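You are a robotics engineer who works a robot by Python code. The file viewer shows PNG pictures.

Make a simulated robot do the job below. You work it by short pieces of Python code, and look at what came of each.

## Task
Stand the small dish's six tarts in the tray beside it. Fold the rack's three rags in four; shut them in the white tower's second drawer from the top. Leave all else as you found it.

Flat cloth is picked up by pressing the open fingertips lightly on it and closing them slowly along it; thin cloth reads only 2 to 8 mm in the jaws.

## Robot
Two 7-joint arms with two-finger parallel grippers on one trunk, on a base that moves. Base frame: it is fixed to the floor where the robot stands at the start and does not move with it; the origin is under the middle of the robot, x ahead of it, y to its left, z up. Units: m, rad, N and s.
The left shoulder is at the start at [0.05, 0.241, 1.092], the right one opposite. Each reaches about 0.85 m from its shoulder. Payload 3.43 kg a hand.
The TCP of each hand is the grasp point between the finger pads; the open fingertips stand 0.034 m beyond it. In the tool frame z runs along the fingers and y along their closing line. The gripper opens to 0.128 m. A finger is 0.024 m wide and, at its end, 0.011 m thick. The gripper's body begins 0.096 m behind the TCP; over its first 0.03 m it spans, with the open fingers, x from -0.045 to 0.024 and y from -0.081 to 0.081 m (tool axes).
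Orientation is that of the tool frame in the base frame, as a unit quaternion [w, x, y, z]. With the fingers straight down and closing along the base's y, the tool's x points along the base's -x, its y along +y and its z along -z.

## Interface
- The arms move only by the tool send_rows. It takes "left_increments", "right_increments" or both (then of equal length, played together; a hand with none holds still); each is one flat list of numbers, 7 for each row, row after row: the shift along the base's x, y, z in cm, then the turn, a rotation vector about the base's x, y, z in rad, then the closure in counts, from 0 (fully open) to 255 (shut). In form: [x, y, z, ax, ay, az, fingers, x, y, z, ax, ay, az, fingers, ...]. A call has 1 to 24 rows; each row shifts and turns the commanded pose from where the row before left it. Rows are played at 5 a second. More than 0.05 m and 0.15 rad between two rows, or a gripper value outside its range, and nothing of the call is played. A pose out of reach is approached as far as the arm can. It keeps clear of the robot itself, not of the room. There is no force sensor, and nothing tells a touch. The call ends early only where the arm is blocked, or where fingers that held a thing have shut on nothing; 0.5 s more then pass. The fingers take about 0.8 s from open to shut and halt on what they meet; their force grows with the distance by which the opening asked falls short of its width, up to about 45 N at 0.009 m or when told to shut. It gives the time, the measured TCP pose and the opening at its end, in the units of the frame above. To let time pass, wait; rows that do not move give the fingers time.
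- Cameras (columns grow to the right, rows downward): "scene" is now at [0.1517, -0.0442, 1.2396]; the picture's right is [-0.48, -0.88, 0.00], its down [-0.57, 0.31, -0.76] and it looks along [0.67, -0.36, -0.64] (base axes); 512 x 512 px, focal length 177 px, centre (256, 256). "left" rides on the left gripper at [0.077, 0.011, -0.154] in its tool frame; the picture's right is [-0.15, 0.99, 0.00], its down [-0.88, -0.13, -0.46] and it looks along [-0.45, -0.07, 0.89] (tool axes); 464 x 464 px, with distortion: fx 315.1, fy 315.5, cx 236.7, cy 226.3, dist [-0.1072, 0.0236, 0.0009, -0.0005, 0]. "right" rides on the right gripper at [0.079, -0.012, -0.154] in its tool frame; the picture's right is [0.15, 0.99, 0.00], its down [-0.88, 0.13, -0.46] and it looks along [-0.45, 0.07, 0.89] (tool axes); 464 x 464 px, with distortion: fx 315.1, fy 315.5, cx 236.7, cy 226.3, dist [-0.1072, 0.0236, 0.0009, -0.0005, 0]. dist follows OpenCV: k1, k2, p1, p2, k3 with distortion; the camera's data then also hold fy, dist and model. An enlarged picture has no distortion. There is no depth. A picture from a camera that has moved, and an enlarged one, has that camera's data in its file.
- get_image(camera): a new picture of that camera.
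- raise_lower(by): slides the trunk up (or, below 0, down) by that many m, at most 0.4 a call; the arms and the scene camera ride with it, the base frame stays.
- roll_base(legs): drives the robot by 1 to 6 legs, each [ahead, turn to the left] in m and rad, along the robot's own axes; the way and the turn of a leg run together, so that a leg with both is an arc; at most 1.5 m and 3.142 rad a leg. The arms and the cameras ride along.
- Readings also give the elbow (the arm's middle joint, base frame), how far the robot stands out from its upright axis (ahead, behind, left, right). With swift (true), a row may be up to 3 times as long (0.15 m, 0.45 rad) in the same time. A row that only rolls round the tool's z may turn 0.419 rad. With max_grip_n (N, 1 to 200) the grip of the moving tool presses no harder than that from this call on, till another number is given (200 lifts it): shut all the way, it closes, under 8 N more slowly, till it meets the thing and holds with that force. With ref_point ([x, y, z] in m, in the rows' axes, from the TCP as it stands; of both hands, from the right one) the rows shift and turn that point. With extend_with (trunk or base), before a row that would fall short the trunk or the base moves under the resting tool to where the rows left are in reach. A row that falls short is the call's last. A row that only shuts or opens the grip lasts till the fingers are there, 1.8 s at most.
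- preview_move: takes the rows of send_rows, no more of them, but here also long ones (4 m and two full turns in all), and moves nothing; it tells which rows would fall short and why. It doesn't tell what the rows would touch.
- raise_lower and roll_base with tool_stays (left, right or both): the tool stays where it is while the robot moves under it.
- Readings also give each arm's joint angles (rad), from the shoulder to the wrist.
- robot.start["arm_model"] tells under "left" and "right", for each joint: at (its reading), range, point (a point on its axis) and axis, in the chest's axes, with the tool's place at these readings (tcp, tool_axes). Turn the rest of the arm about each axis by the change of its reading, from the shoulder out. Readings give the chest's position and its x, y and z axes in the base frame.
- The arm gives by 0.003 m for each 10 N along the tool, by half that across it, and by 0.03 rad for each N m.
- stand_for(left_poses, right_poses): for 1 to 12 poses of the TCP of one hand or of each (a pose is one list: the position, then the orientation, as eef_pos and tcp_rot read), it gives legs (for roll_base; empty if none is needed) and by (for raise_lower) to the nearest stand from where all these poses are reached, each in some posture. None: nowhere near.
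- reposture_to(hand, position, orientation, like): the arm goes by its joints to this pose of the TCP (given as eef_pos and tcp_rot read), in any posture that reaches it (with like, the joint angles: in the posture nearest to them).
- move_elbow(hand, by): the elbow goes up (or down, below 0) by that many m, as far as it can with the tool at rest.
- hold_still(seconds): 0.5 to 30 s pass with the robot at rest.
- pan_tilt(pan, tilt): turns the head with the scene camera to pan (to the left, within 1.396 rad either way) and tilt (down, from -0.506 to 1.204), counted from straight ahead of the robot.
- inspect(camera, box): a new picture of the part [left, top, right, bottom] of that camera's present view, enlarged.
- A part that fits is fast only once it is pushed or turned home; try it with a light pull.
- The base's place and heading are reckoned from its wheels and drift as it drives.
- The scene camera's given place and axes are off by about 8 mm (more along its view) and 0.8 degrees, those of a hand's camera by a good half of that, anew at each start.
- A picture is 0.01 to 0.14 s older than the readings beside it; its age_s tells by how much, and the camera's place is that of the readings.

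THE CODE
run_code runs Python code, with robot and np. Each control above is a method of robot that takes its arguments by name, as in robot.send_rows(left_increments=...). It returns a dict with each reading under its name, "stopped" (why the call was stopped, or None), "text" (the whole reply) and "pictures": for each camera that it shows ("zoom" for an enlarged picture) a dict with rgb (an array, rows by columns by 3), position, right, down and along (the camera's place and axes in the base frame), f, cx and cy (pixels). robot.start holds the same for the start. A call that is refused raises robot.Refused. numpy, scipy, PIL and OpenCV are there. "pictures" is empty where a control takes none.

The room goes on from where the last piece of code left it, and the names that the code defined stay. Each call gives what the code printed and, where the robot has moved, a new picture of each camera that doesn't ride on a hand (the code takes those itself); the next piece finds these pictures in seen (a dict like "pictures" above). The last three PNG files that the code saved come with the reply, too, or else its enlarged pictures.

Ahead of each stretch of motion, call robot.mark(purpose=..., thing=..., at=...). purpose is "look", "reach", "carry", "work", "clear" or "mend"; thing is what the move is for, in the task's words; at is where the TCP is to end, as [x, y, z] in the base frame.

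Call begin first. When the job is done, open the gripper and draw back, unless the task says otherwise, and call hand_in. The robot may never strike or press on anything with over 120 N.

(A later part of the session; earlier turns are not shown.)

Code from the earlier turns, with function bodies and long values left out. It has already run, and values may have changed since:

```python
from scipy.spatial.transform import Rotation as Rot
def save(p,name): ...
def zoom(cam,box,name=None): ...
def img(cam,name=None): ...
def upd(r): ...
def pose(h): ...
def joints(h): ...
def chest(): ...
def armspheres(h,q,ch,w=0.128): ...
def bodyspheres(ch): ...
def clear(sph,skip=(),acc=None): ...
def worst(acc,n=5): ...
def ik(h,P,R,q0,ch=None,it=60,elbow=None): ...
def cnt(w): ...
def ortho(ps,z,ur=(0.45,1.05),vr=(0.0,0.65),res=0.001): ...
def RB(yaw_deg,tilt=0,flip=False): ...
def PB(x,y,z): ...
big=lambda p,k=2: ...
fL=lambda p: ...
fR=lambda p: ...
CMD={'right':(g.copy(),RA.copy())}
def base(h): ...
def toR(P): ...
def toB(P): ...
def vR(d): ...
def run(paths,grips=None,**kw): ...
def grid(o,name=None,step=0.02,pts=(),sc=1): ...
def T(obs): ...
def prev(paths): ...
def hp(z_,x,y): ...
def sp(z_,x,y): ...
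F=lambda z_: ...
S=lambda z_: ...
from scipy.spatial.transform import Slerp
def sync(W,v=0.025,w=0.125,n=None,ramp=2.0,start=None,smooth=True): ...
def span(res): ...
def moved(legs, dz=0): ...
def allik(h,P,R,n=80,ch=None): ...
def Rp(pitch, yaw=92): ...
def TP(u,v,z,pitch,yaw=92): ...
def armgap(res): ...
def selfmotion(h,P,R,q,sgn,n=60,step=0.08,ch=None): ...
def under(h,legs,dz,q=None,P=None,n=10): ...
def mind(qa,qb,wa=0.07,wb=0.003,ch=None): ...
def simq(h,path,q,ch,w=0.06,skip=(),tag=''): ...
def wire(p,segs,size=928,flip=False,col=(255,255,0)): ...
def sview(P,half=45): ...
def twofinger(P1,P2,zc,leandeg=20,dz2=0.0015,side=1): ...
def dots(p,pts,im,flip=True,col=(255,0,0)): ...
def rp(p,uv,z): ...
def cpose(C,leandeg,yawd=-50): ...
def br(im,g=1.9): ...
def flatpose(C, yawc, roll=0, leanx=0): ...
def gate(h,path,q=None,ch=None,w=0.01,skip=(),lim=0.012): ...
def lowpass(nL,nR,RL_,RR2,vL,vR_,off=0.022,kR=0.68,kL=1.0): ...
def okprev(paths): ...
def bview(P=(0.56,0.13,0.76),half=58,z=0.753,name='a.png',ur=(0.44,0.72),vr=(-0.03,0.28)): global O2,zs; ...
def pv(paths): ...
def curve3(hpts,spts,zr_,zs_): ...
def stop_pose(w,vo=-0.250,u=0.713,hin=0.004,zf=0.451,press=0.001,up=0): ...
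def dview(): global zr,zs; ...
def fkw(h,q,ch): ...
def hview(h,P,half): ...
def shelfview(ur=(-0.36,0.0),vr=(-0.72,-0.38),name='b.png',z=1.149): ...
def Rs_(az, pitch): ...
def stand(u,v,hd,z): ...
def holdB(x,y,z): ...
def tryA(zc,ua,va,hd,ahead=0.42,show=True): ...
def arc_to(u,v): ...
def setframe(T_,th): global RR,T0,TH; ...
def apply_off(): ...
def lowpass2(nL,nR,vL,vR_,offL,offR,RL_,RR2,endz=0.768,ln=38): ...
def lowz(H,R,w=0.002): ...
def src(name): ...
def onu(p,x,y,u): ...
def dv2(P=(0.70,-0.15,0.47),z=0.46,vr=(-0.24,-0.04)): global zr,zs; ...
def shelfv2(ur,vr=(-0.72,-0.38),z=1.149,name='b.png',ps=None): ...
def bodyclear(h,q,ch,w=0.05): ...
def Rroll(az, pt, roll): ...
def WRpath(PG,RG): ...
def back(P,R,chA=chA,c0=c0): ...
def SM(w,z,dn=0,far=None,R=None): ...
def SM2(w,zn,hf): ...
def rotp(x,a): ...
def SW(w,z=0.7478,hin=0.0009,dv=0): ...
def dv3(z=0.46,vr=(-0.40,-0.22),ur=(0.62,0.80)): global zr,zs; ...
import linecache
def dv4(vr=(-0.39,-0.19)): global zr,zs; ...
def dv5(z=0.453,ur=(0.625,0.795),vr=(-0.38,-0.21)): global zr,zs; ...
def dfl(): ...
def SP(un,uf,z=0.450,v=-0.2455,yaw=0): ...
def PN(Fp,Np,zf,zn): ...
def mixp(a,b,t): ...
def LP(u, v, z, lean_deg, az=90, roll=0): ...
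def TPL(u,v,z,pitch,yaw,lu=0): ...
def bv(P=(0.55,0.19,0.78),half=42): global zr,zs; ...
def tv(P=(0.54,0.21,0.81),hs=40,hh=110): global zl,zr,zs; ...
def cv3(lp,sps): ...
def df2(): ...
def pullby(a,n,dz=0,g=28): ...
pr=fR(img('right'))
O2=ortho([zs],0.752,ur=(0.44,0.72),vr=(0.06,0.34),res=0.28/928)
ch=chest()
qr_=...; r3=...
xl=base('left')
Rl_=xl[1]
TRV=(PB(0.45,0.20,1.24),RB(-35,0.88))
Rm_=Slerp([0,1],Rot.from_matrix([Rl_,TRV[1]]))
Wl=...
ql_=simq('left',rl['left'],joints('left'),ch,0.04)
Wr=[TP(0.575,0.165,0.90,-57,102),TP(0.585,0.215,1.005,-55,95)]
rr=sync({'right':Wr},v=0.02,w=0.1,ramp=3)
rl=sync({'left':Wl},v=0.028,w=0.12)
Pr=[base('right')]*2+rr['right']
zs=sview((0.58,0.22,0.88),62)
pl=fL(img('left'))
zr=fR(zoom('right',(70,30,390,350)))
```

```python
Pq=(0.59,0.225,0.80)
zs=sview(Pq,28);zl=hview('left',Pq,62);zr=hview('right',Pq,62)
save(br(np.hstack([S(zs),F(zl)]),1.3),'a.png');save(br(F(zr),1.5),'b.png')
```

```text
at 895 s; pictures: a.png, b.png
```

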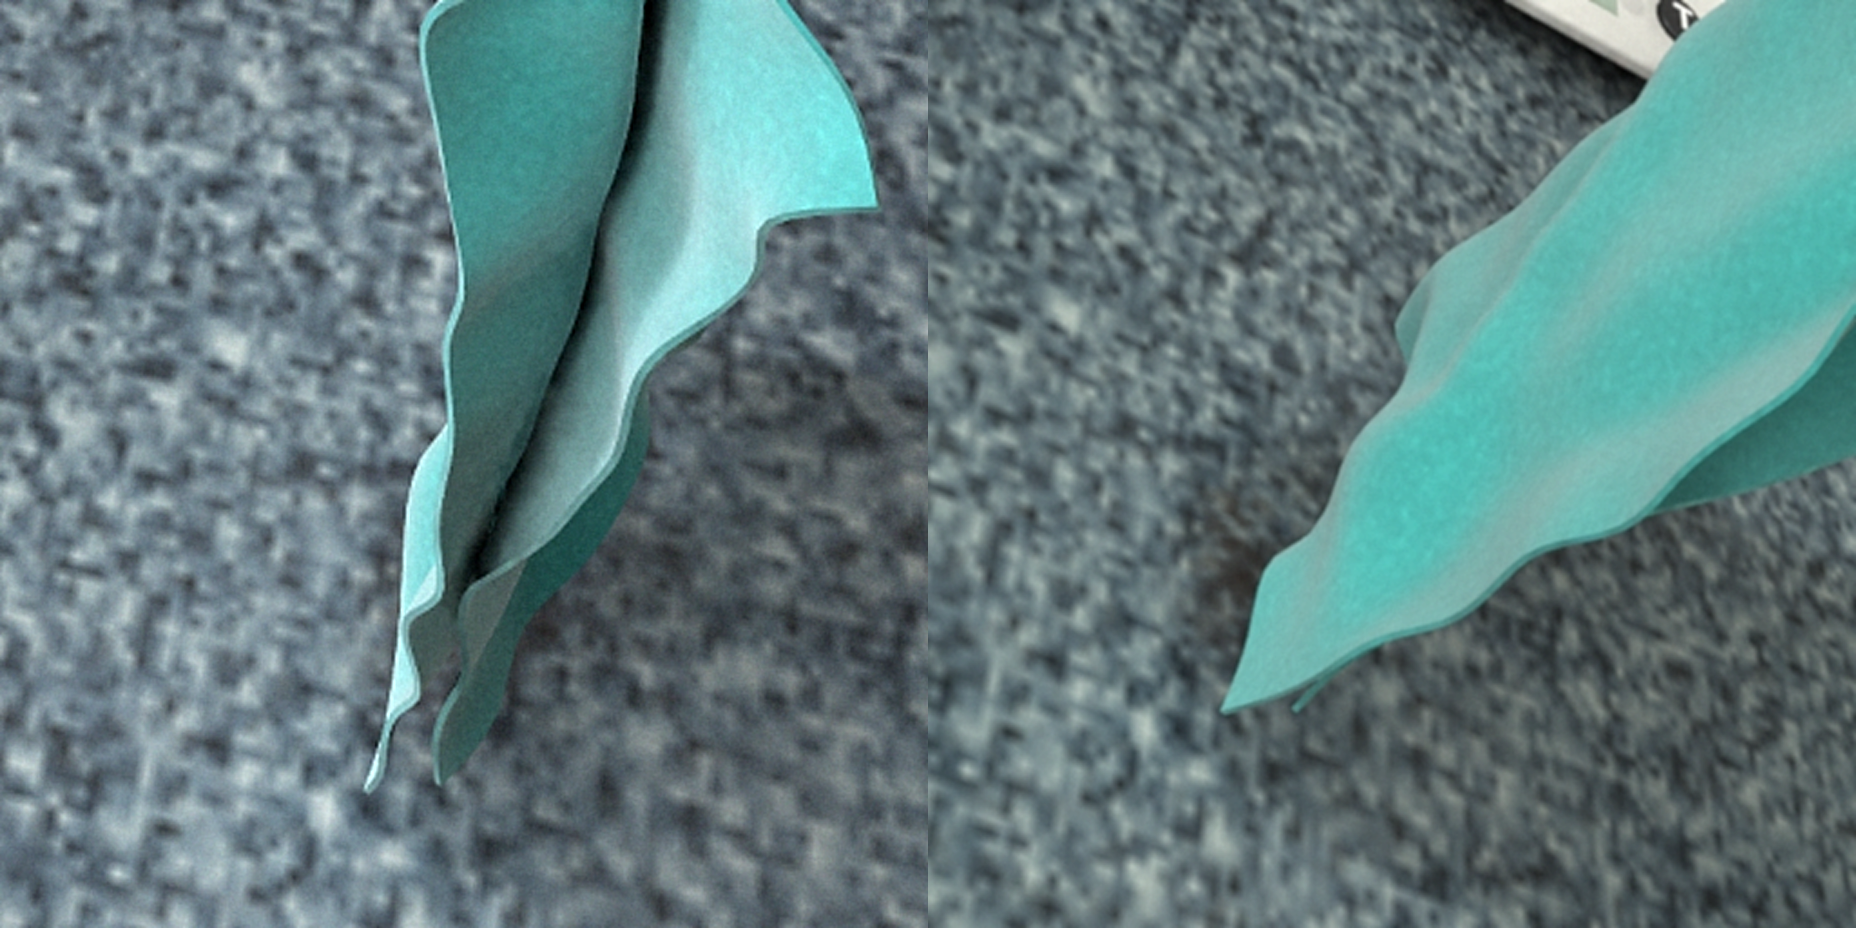

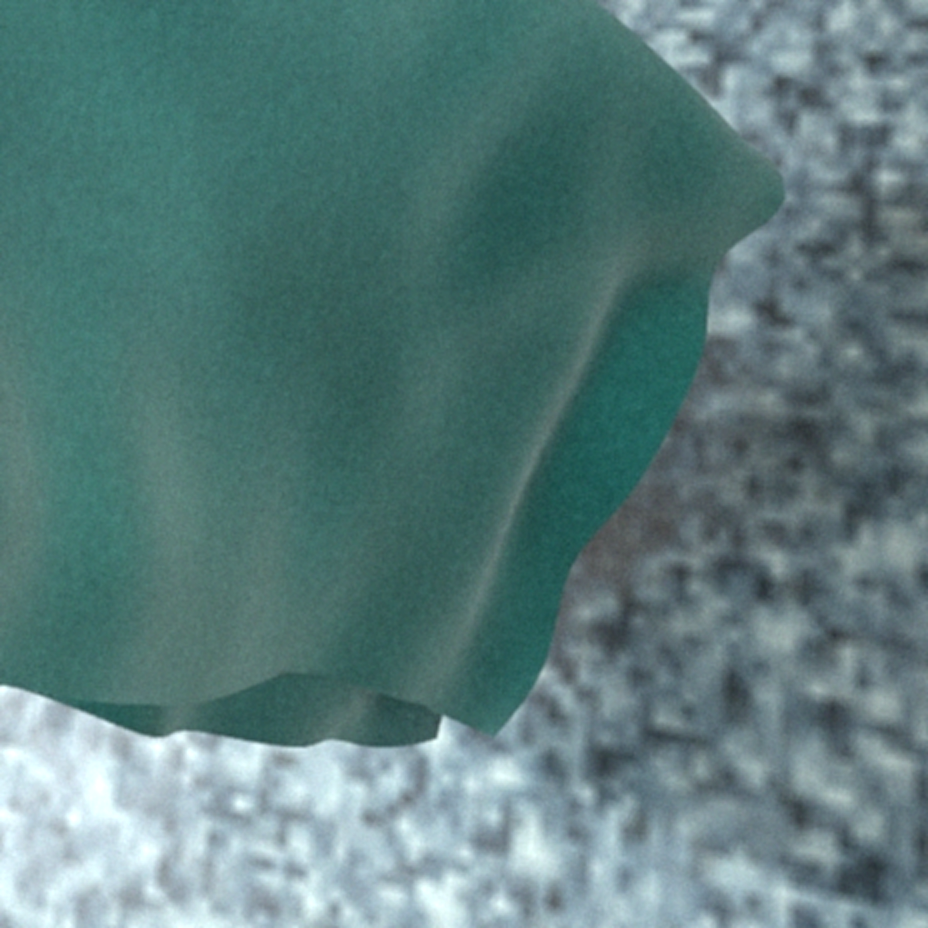

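```python
print('L2',T([sp(zs,368,790),hp(zl,1223-928,712),hp(zr,438,738)]),'L1',T([sp(zs,440,783),hp(zl,1296-928,710),hp(zr,495,733)]))
print('fold end',T([hp(zl,1396-928,325),hp(zr,705,340)]),T([sp(zs,650,440),hp(zr,705,340)]))
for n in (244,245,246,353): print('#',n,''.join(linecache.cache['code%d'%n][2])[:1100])
```

```text
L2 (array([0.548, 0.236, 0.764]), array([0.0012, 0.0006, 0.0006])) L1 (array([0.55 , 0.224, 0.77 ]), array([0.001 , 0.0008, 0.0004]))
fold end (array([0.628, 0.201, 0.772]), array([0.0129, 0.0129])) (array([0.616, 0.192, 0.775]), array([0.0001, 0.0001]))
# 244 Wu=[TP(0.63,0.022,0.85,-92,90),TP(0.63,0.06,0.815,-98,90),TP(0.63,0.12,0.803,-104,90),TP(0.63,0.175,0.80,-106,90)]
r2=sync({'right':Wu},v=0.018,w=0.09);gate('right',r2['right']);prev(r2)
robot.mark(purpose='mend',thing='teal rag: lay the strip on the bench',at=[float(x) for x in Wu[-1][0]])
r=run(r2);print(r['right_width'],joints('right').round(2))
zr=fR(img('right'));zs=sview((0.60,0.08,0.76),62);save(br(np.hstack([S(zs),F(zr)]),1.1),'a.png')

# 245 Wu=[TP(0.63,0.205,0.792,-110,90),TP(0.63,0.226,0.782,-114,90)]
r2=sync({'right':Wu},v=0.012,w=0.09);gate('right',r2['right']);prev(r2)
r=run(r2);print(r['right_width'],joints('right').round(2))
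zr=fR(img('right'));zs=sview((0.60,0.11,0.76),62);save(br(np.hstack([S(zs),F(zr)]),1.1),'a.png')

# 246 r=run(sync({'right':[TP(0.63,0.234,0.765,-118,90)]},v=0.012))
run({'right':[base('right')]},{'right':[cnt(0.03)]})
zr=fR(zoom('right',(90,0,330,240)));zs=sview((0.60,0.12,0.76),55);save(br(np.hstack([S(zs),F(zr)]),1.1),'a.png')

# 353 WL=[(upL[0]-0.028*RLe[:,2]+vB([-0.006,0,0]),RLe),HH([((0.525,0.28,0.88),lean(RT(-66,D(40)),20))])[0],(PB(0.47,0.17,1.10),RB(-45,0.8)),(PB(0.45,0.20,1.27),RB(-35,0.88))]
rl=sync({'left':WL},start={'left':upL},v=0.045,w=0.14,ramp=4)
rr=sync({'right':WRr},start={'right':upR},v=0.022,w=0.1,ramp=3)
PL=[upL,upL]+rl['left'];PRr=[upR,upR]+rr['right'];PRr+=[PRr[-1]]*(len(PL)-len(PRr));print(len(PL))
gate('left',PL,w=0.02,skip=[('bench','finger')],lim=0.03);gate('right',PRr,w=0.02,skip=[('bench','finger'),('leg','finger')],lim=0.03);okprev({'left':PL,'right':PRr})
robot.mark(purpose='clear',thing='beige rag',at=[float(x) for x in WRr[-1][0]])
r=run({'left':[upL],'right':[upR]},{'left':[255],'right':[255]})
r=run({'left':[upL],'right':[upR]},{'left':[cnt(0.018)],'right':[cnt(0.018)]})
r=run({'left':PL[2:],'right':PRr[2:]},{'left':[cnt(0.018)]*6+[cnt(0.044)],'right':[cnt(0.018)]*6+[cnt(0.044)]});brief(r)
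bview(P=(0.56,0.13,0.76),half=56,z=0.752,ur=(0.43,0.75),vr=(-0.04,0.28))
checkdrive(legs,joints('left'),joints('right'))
at 895 s; pictures: none, as the robot has not moved
```

```python
ch=chest()
Wa=[TP(0.575,0.10,1.01,-60,102),TP(0.555,-0.005,0.995,-66,108),TP(0.55,-0.015,0.95,-70,108),TP(0.549,0.02,0.915,-74,102),TP(0.549,0.09,0.878,-84,96),TP(0.549,0.15,0.858,-92,93)]
ra=sync({'right':Wa},v=0.024,w=0.1,ramp=3);qa=simq('right',ra['right'],joints('right'),ch,0.004);print(len(ra['right']))
prev({'right':[ra['right'][i] for i in range(2,len(ra['right']),2)]})
Rm_=Slerp([0,1],Rot.from_matrix([base('left')[1],TRV[1]]))
rl=sync({'left':[(toB(np.array([0.50,0.47,1.14])),Rm_(0.5).as_matrix()),TRV]},v=0.035,w=0.12,ramp=3);ql_=simq('left',rl['left'],joints('left'),ch,0.044);prev(rl);print(len(rl['left']))
```

```text
right err 0.0 q [ 0.95  0.84 -1.12  2.22  1.22 -1.81  1.55] elb [ 0.54 -0.14  1.07] [('post', 'r.fore', 0.071), ('post', 'r.upper', 0.071), ('shelf', 'r.fore', 0.1), ('shelf', 'r.upper', 0.1)]
22
every row is in reach
 left err 0.0 q [ 1.25  0.89 -0.35  2.15  1.47 -1.73  0.45] elb [0.23 0.75 1.15] [('heater', 'l.finger', 0.112), ('heater', 'l.body', 0.144), ('heater', 'l.wrist', 0.191), ('heater', 'l.cam', 0.224)]
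every row is in reach
10
at 895 s; pictures: scene
```

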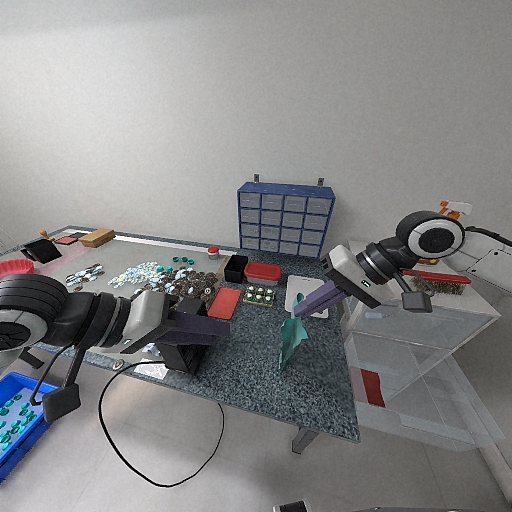

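```python
Wa=[TP(0.575,0.10,1.012,-60,102),TP(0.556,-0.005,1.003,-66,108),TP(0.55,-0.02,0.965,-70,108),TP(0.549,0.04,0.942,-76,102),TP(0.549,0.11,0.903,-86,96),TP(0.549,0.165,0.862,-94,93)]
ra=sync({'right':Wa},v=0.022,w=0.1,ramp=3);gate('right',ra['right'],w=0.004,lim=0.04);okprev({'right':ra['right'][:24]})
robot.mark(purpose='work',thing='teal rag: second fold',at=[float(x) for x in TP(0.549,0.03,0.772,-28,90)[0]])
r=run({'right':ra['right'],'left':rl['left']},{'right':255,'left':cnt(0.044)});df2()
def fv(P=(0.55,0.08,0.77),half=50,z=0.752):
    global zs,zr,O2
    zs=sview(P,half);O2=ortho([zs],z,ur=(0.44,0.68),vr=(-0.03,0.21),res=0.24/928)
    zr=fR(img('right'))
    save(br(np.hstack([S(zs),grid(O2)]),1.2),'a.png');save(br(big(zr)[::-1,::-1],1.2),'b.png')
fv()
```

```text
right err 0.0 q [ 0.98  0.75 -1.14  2.18  1.22 -1.87  1.59] [('post', 'r.fore', 0.071), ('post', 'r.upper', 0.071), ('shelf', 'r.fore', 0.099)]
every row is in reach
left off by mm [-1.3  0.8 -0.1]
left 0.0439 [-1.3  0.8 -0.1] | right 0.0027 [0.8 0.5 0.4] |
at 900 s; pictures: scene, a.png, b.png
```

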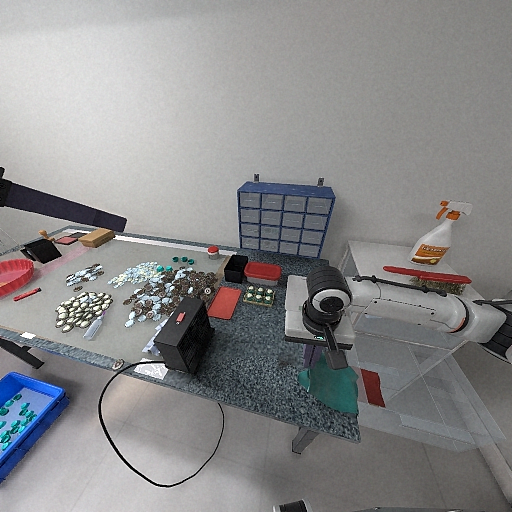

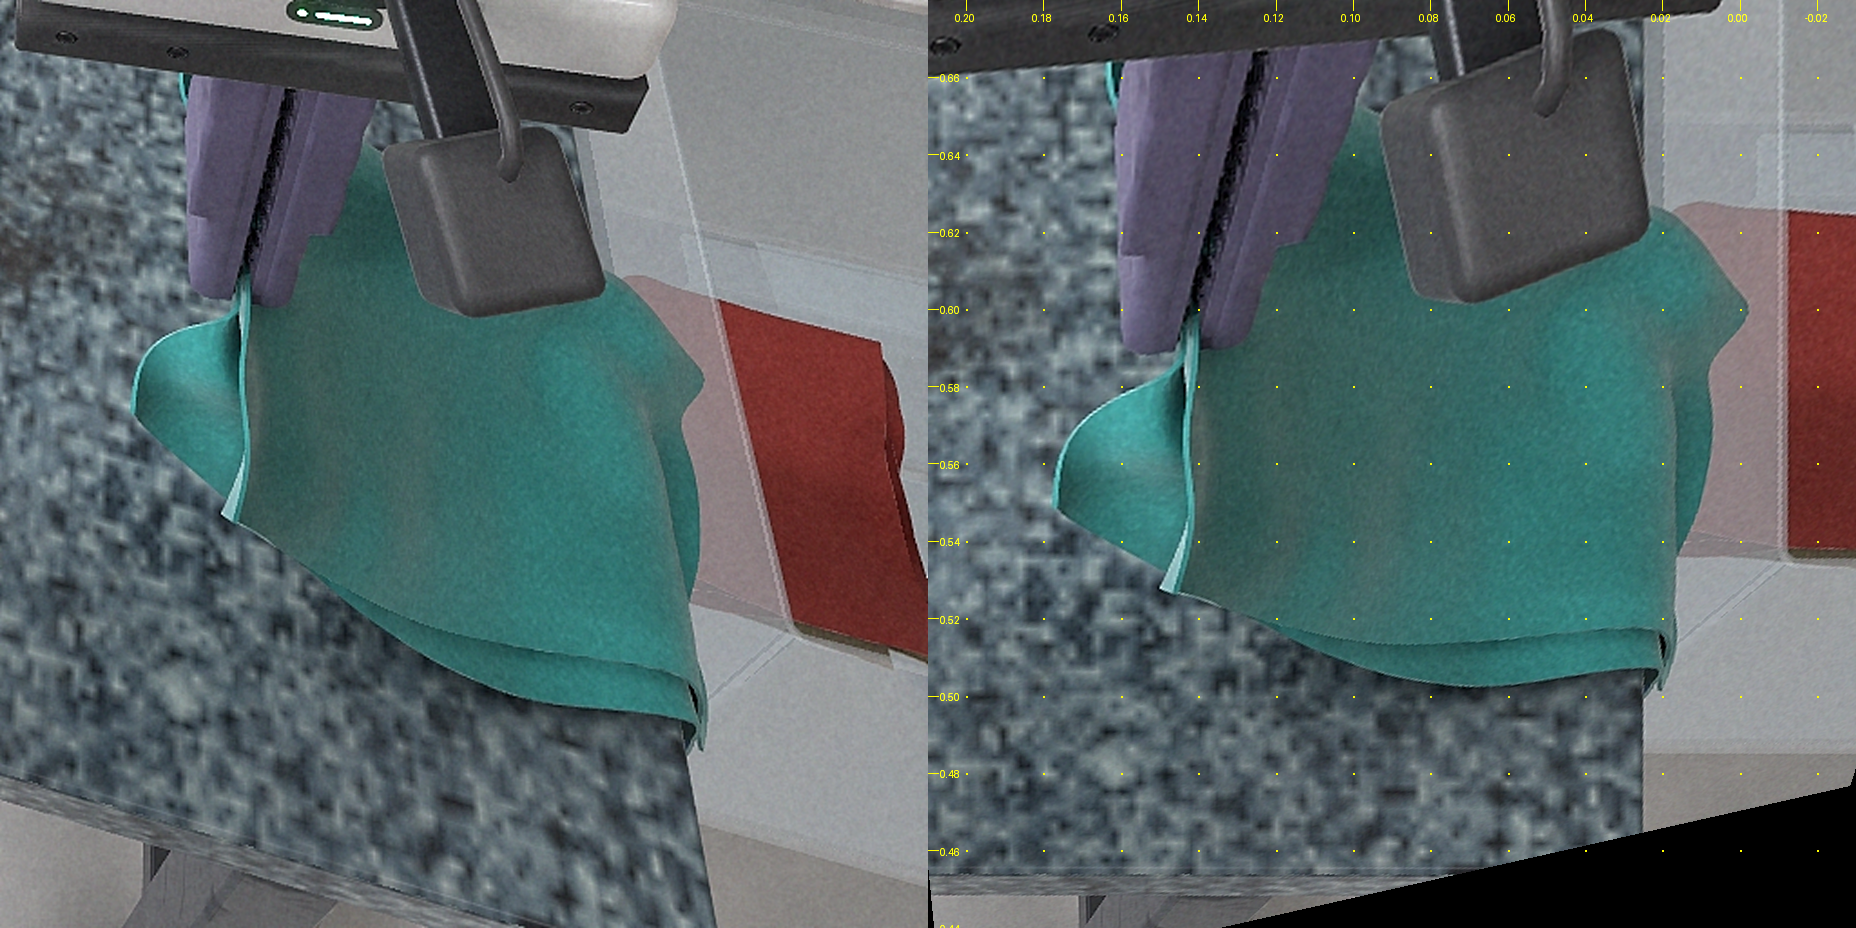

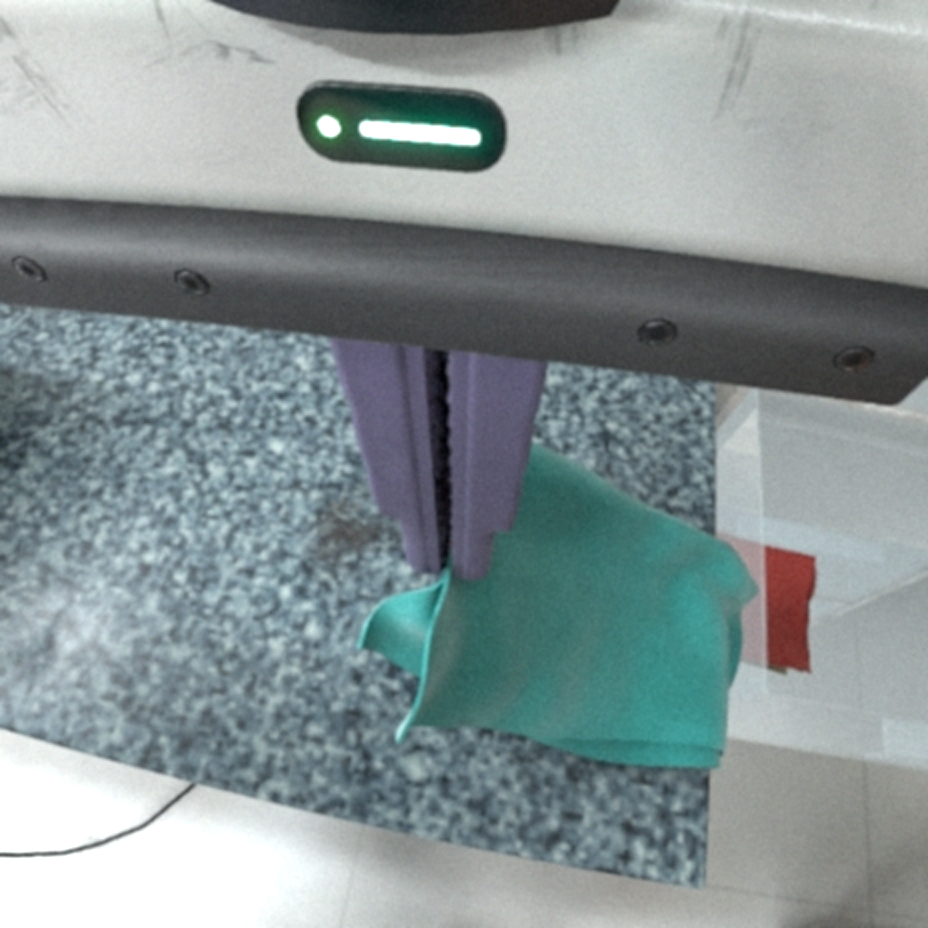

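```python
Wa=[TP(0.549,0.195,0.842,-98,92),TP(0.549,0.213,0.826,-100,92)]
ra=sync({'right':Wa},v=0.012,w=0.08);gate('right',ra['right'],w=0.004,lim=0.04);okprev(ra)
r=run(ra);df2();fv()
```

```text
right err 0.0 q [ 1.1   0.53 -1.38  1.96  1.2  -1.84  1.69] [('bench', 'r.finger', 0.077), ('leg', 'r.finger', 0.151), ('heater', 'r.body', 0.17)]
every row is in reach
right off by mm [ 0.7 -0.1  1. ]
left 0.0439 [-1.3  0.9 -0.2] | right 0.0027 [ 0.7 -0.1  1. ] |
at 902 s; pictures: scene, a.png, b.png
```

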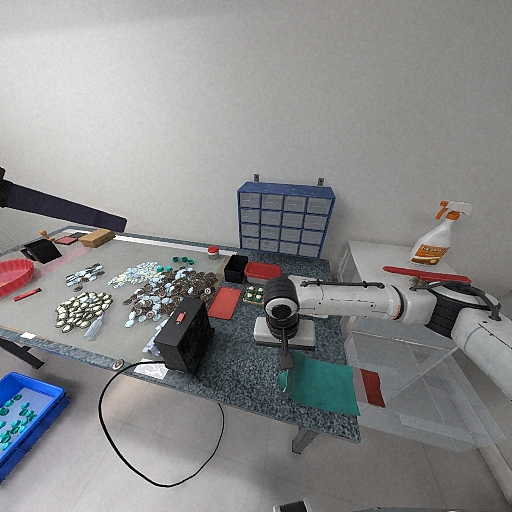

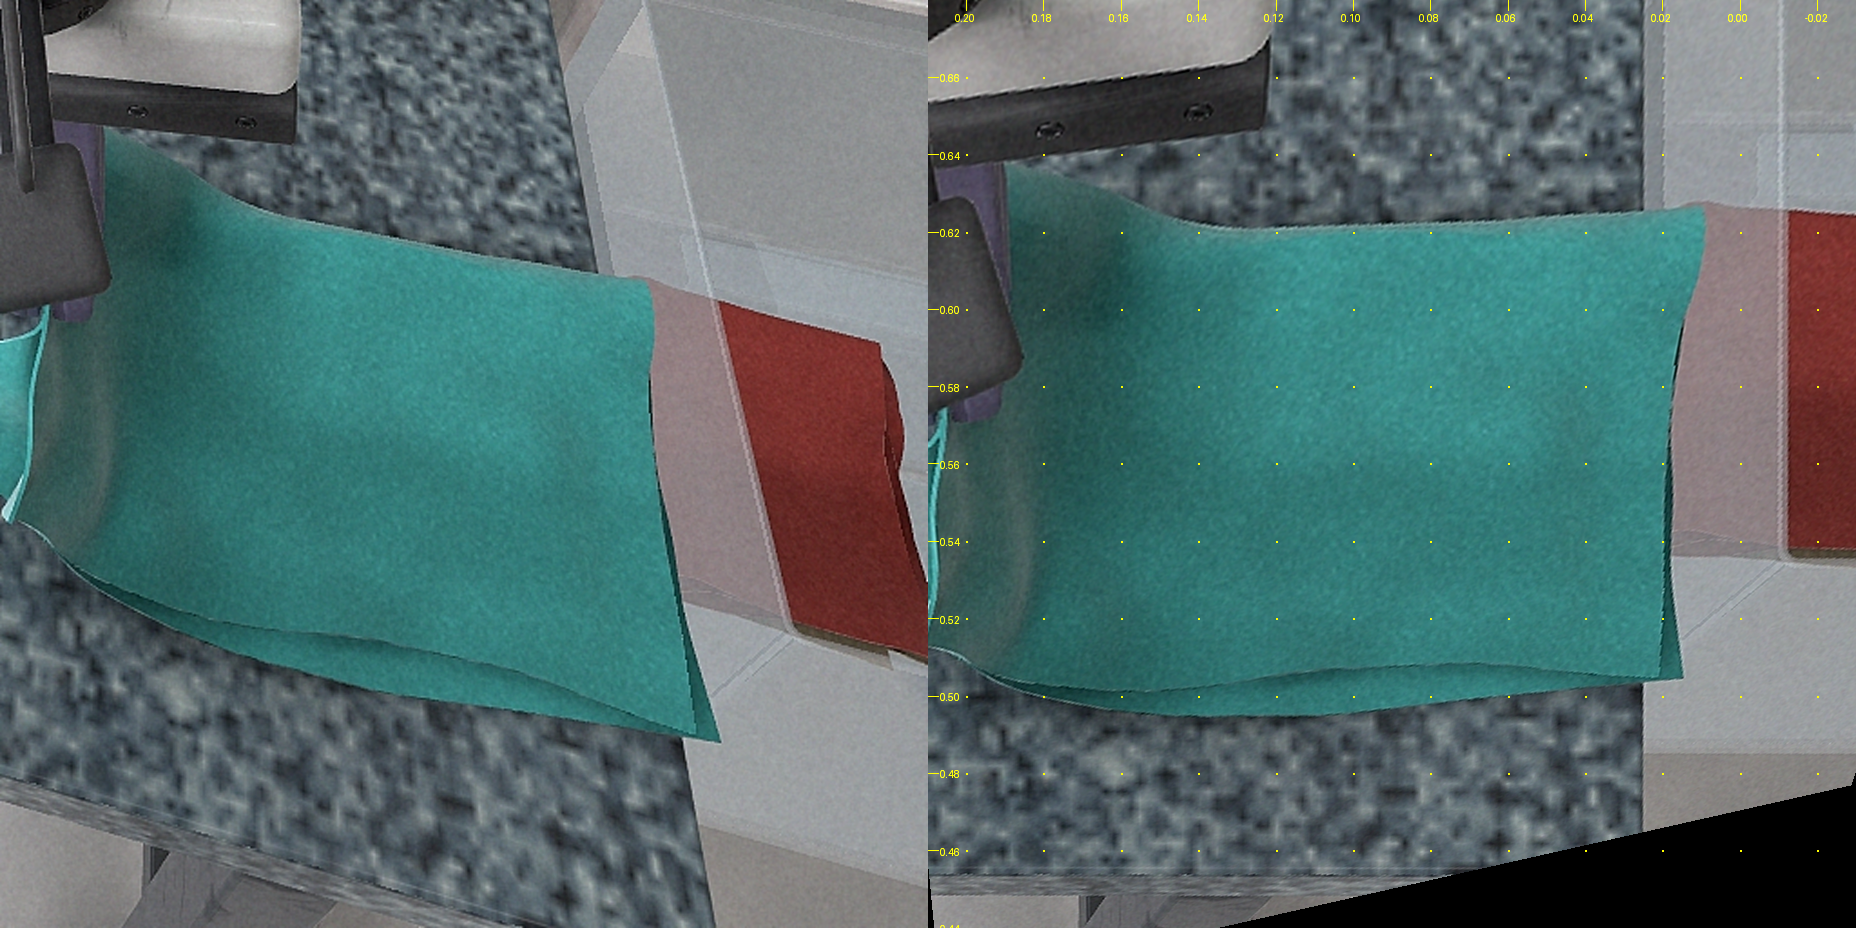

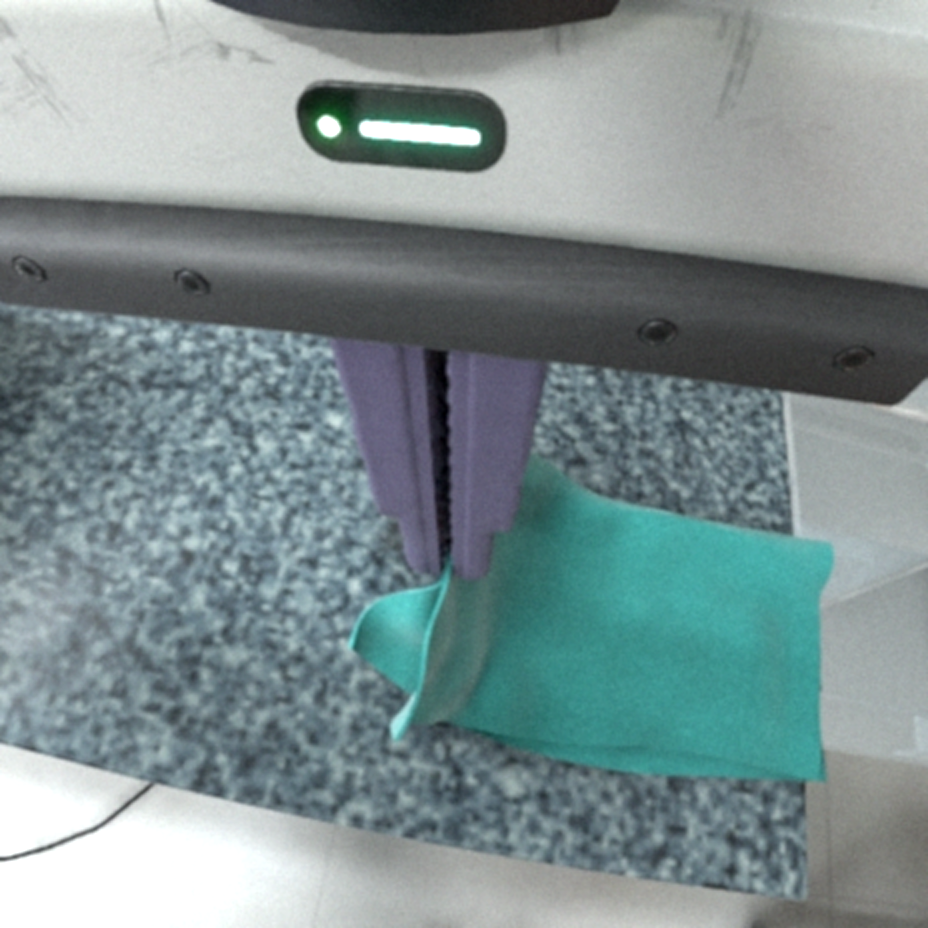

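```python
Wall=[TP(0.552,0.17,0.834,-86,92),TP(0.556,0.125,0.837,-73,91),TP(0.56,0.085,0.821,-61,90)]
rr=sync({'right':Wall},v=0.016,w=0.1);gate('right',rr['right'],w=0.005,skip=[('bench','finger')]);okprev(rr)
r=run(rr);df2();fv()
```

```text
right err 0.0 q [ 0.88  1.57 -1.41  2.23  1.57 -0.73  0.88] [('leg', 'r.finger', 0.095), ('post', 'r.fore', 0.1), ('post', 'r.upper', 0.1)]
every row is in reach
right off by mm [ 1.2 -0.2  0.6]
left 0.0439 [-1.2  0.7 -0.2] | right 0.0027 [ 1.2 -0.2  0.6] |
at 905 s; pictures: scene, a.png, b.png
```

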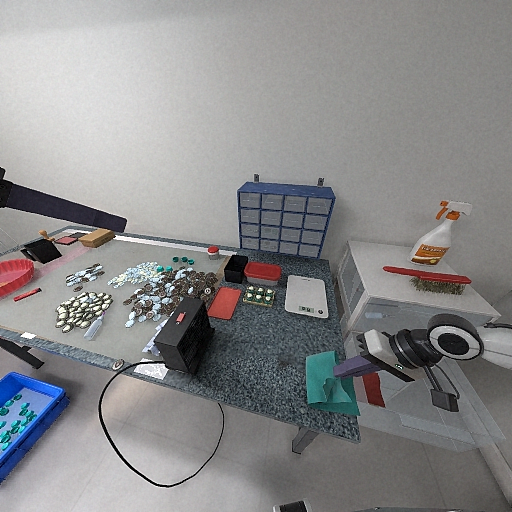

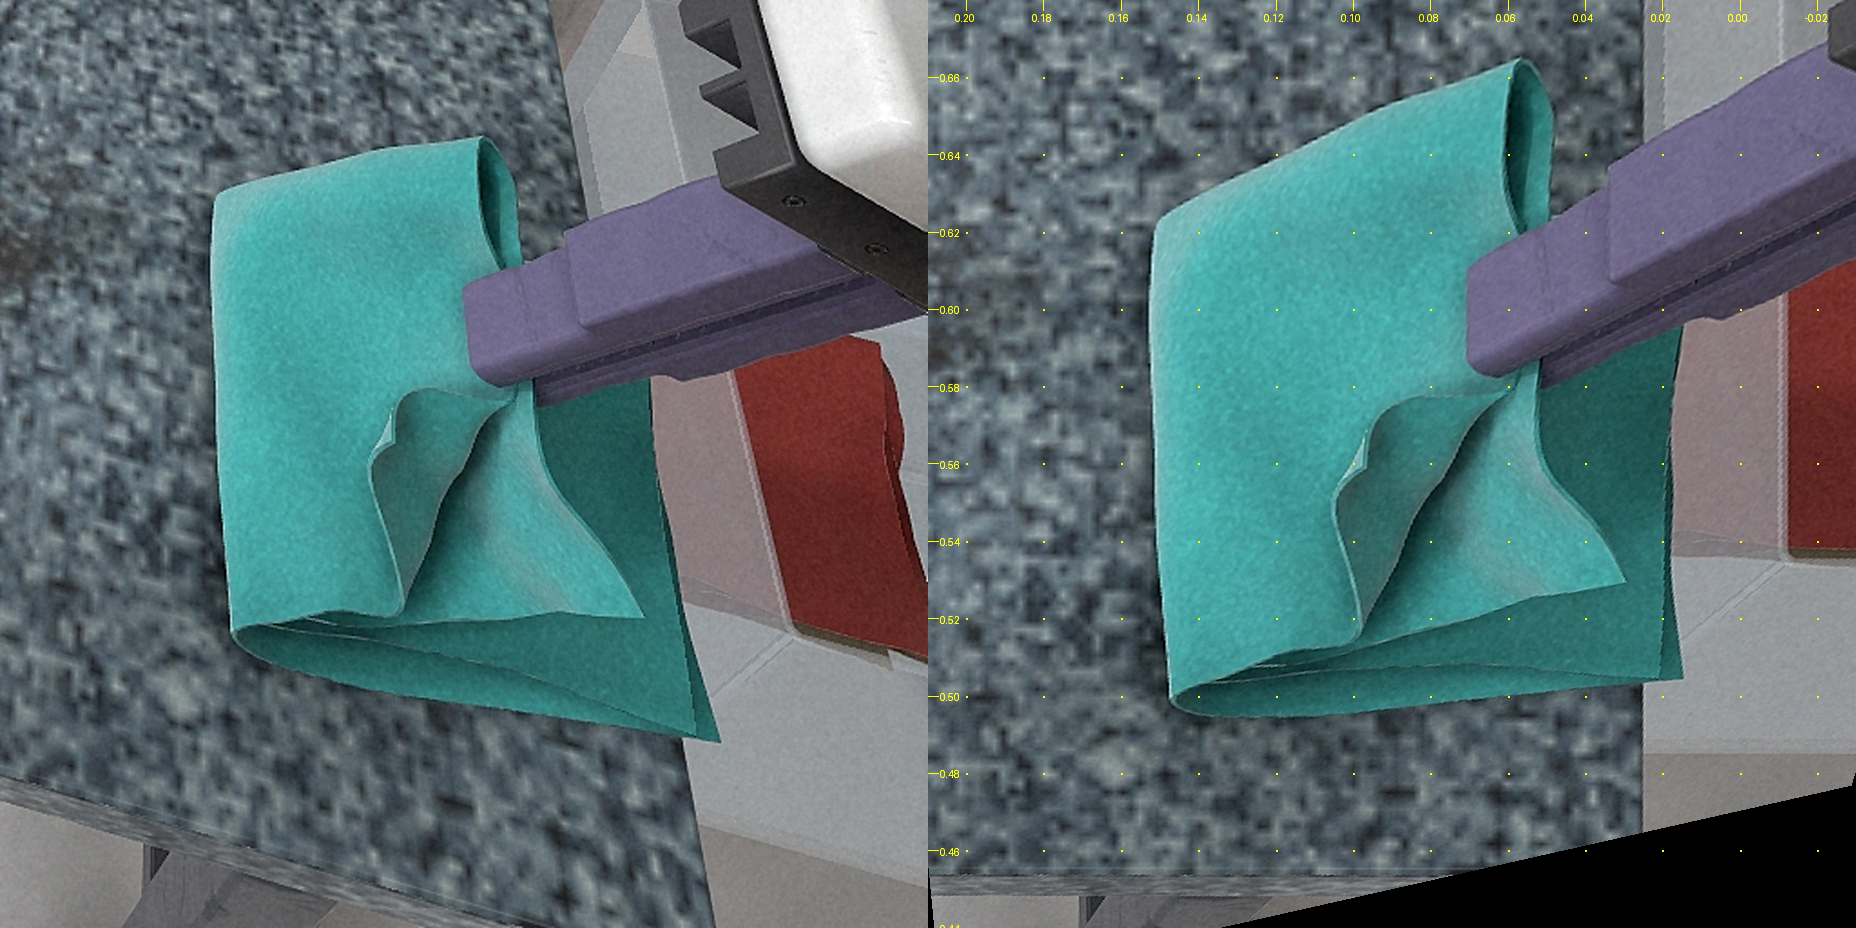

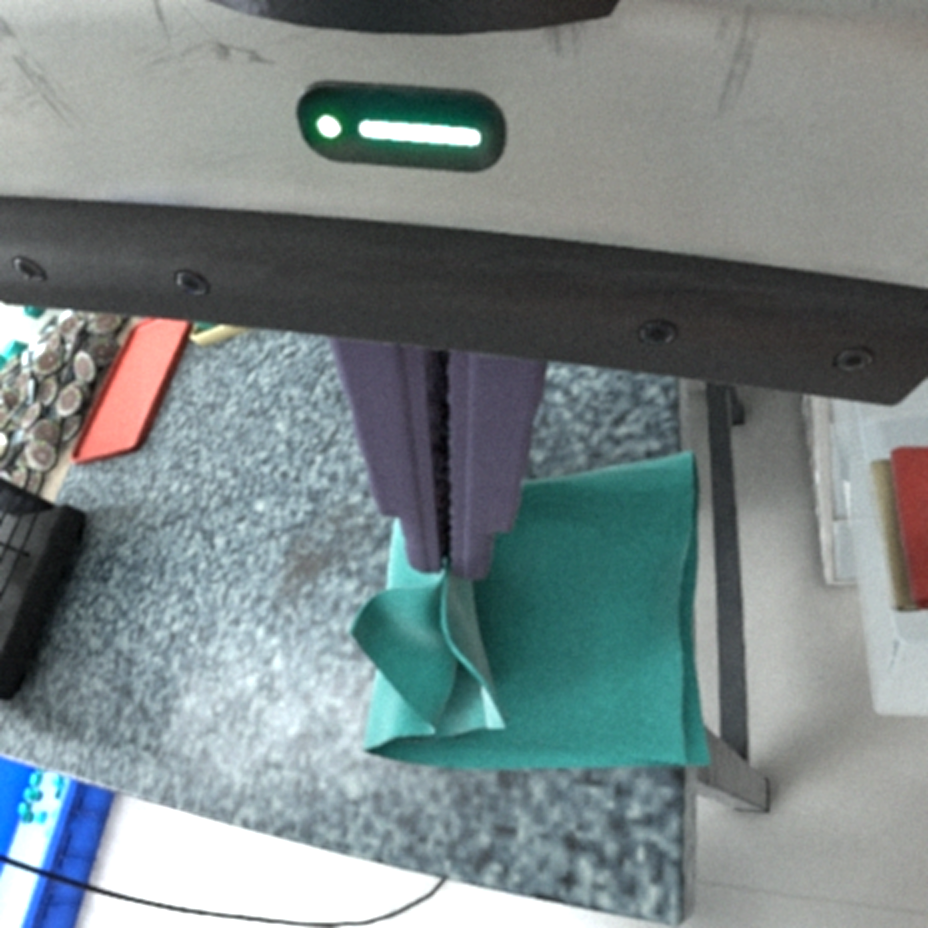

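```python
c0=chest();q=joints('right')
for k in np.linspace(0,1,8): q,e,_=ik('right',*base('right'),q,(c0[0]+[0,0,-0.22*k],c0[1]))
c2=(c0[0]+[0,0,-0.22],c0[1]);print(q.round(2),e,c2[0])
W2=[TP(0.562,0.053,0.797,-46,90),TP(0.563,0.034,0.773,-28,90)]
rr=sync({'right':W2},v=0.014,w=0.1);simq('right',rr['right'],q,c2,0.005,skip=[('bench','finger')])
acc={};clear(armspheres('left',joints('left'),c2),acc=acc);clear(bodyspheres(c2),acc=acc);print(worst(acc));assert worst(acc)[0][2]>0.045
P0=base('right')
r=upd(robot.raise_lower(by=-0.22,tool_stays='right'));CMD.clear();print(r['stopped'],r['right_width'],vR(pose('right')[0]-P0[0])*1000)
rr=sync({'right':W2},v=0.014,w=0.1);gate('right',rr['right'],w=0.005,skip=[('bench','finger')]);okprev(rr)
r=run(rr);print(r['right_width'],r['stopped'],joints('right').round(2))
fv(P=(0.56,0.06,0.76),half=62);zr=fR(zoom('right',(90,40,370,320)));save(br(F(zr),1.3),'b.png')
```

```text
[ 1.25  1.66 -0.93  2.3   2.06 -1.35  1.03] 3.334478126103264e-12 [0.2126 0.1429 0.9743]
 right err 0.0 q [ 1.3   1.98 -1.65  2.05  2.71 -1.05 -0.13] elb [ 0.3 -0.3  1. ] [('leg', 'r.finger', 0.047), ('post', 'r.fore', 0.064), ('post', 'r.upper', 0.064), ('shelf', 'r.fore', 0.095)]
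[('heater', 'l.finger', 0.075), ('leg', 'knee', 0.097), ('bench', 'hip', 0.138), ('heater', 'l.body', 0.163), ('heater', 'l.wrist', 0.177)]
None 0.0027 [ 0.8879 -0.2073  1.2629]
right err 0.0 q [ 1.34  1.98 -1.68  2.05  2.69 -1.05 -0.11] [('leg', 'r.finger', 0.047), ('post', 'r.fore', 0.064), ('post', 'r.upper', 0.064)]
every row is in reach
right off by mm [ 1.2  0.3 -0.8]
0.0027 None [ 1.34  1.98 -1.68  2.05  2.68 -1.05 -0.11]
at 911 s; pictures: scene, a.png, b.png
```

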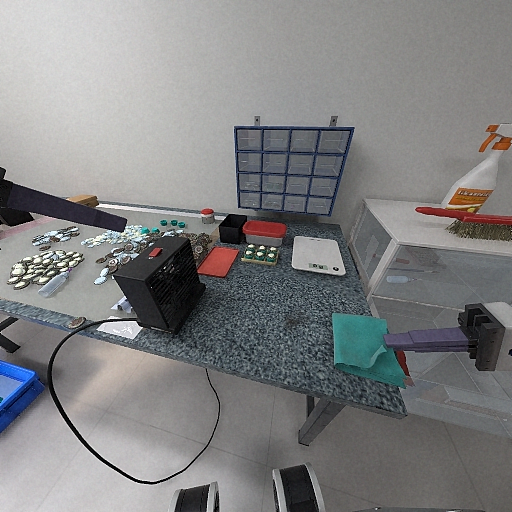

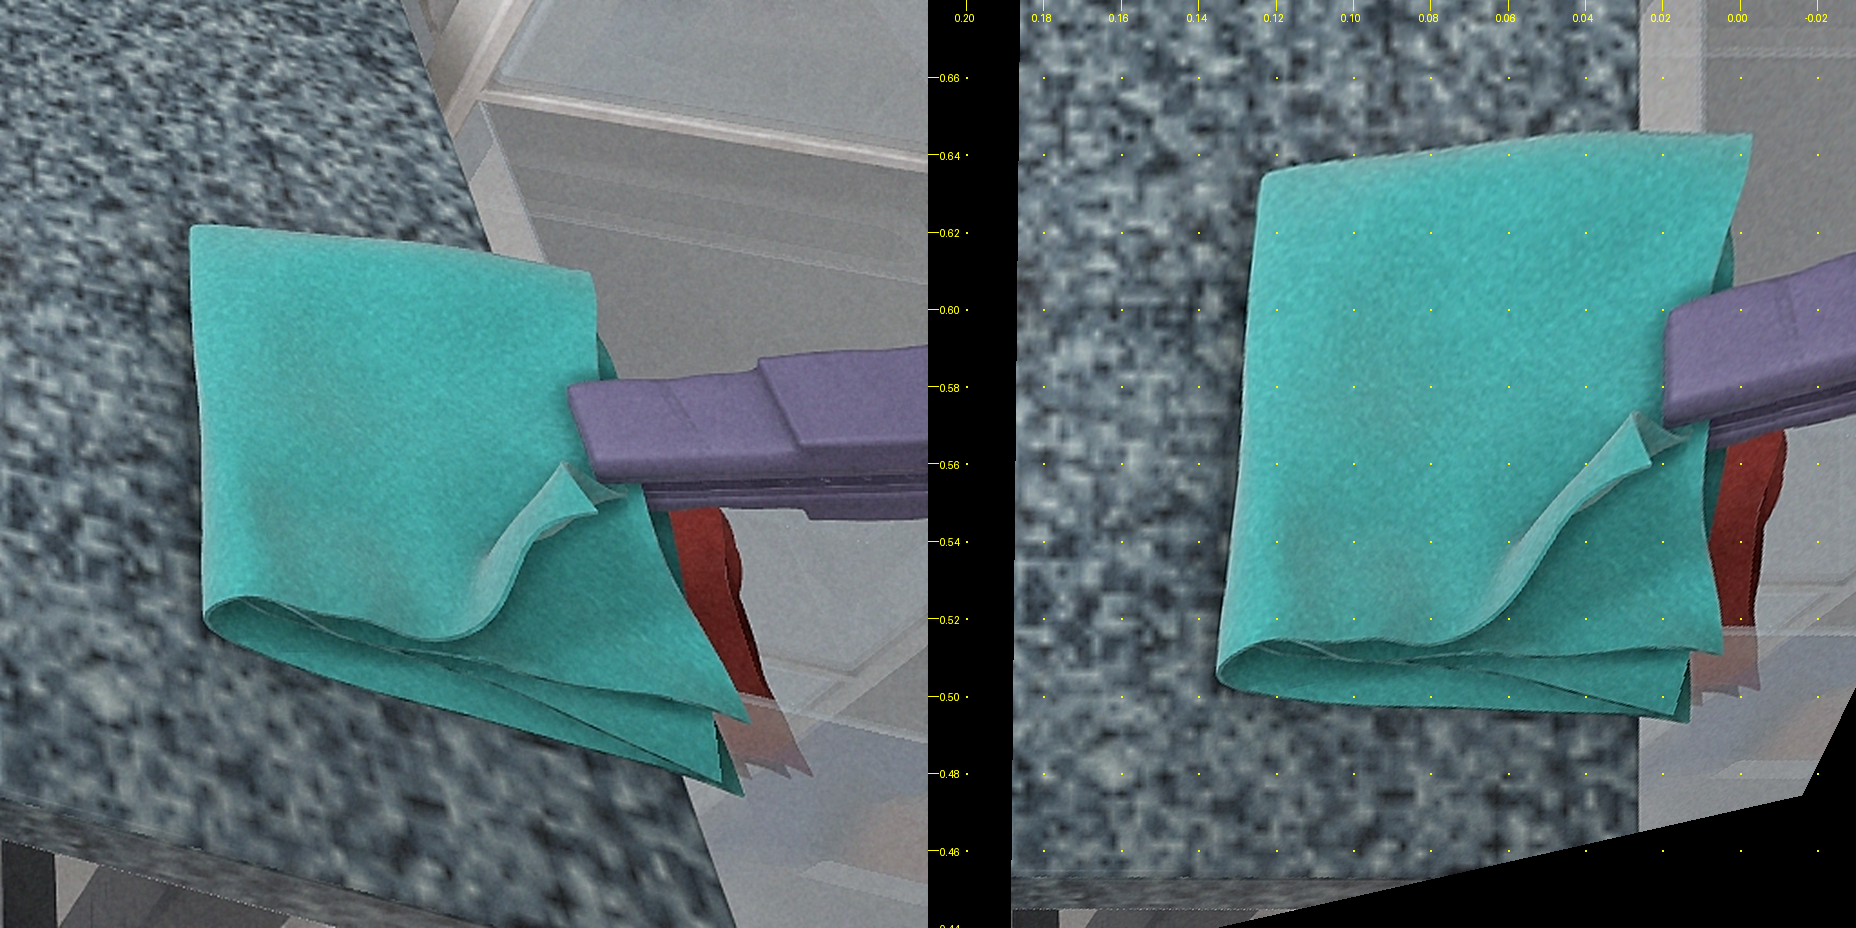

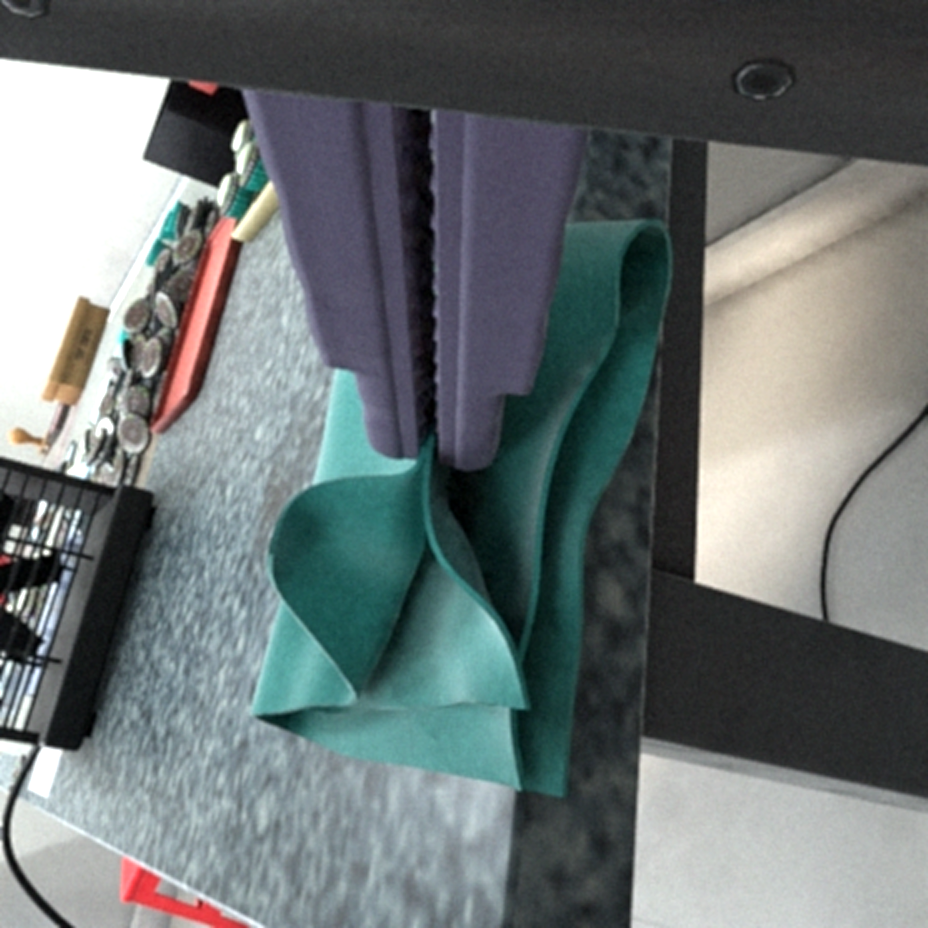

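```python
uu=0.563
robot.mark(purpose='clear',thing='teal rag',at=[float(x) for x in TP(uu,-0.03,0.772,-27,90)[0]])
P=[TP(uu,0.034,0.773,-28,90),TP(uu,0.034,0.775,-28,90),TP(uu,0.031,0.777,-28,90),TP(uu,0.022,0.777,-28,90),TP(uu,0.008,0.776,-27,90),TP(uu,-0.008,0.774,-27,90),TP(uu,-0.022,0.773,-27,90),TP(uu,-0.03,0.772,-27,90)]
G=[cnt(0.022)]*4+[cnt(0.028),cnt(0.04),cnt(0.055),cnt(0.068)]
gate('right',P,w=0.022,skip=[('bench','finger')]);okprev({'right':P})
r=run({'right':P[:3]},{'right':G[:3]});print(r['right_width'],r['stopped'],joints('right').round(2))
zs=sview((0.56,0.04,0.765),48);zr=fR(zoom('right',(110,60,350,300)));save(br(np.hstack([S(zs),F(zr)]),1.3),'b.png')
```

```text
right err 0.0 q [ 1.36  2.03 -1.71  1.87  2.73 -1.26 -0.24] [('leg', 'r.finger', 0.043), ('post', 'r.fore', 0.064), ('post', 'r.upper', 0.064)]
every row is in reach
0.0218 None [ 1.34  1.99 -1.66  2.05  2.68 -1.06 -0.1 ]
at 912 s; pictures: scene, b.png
```

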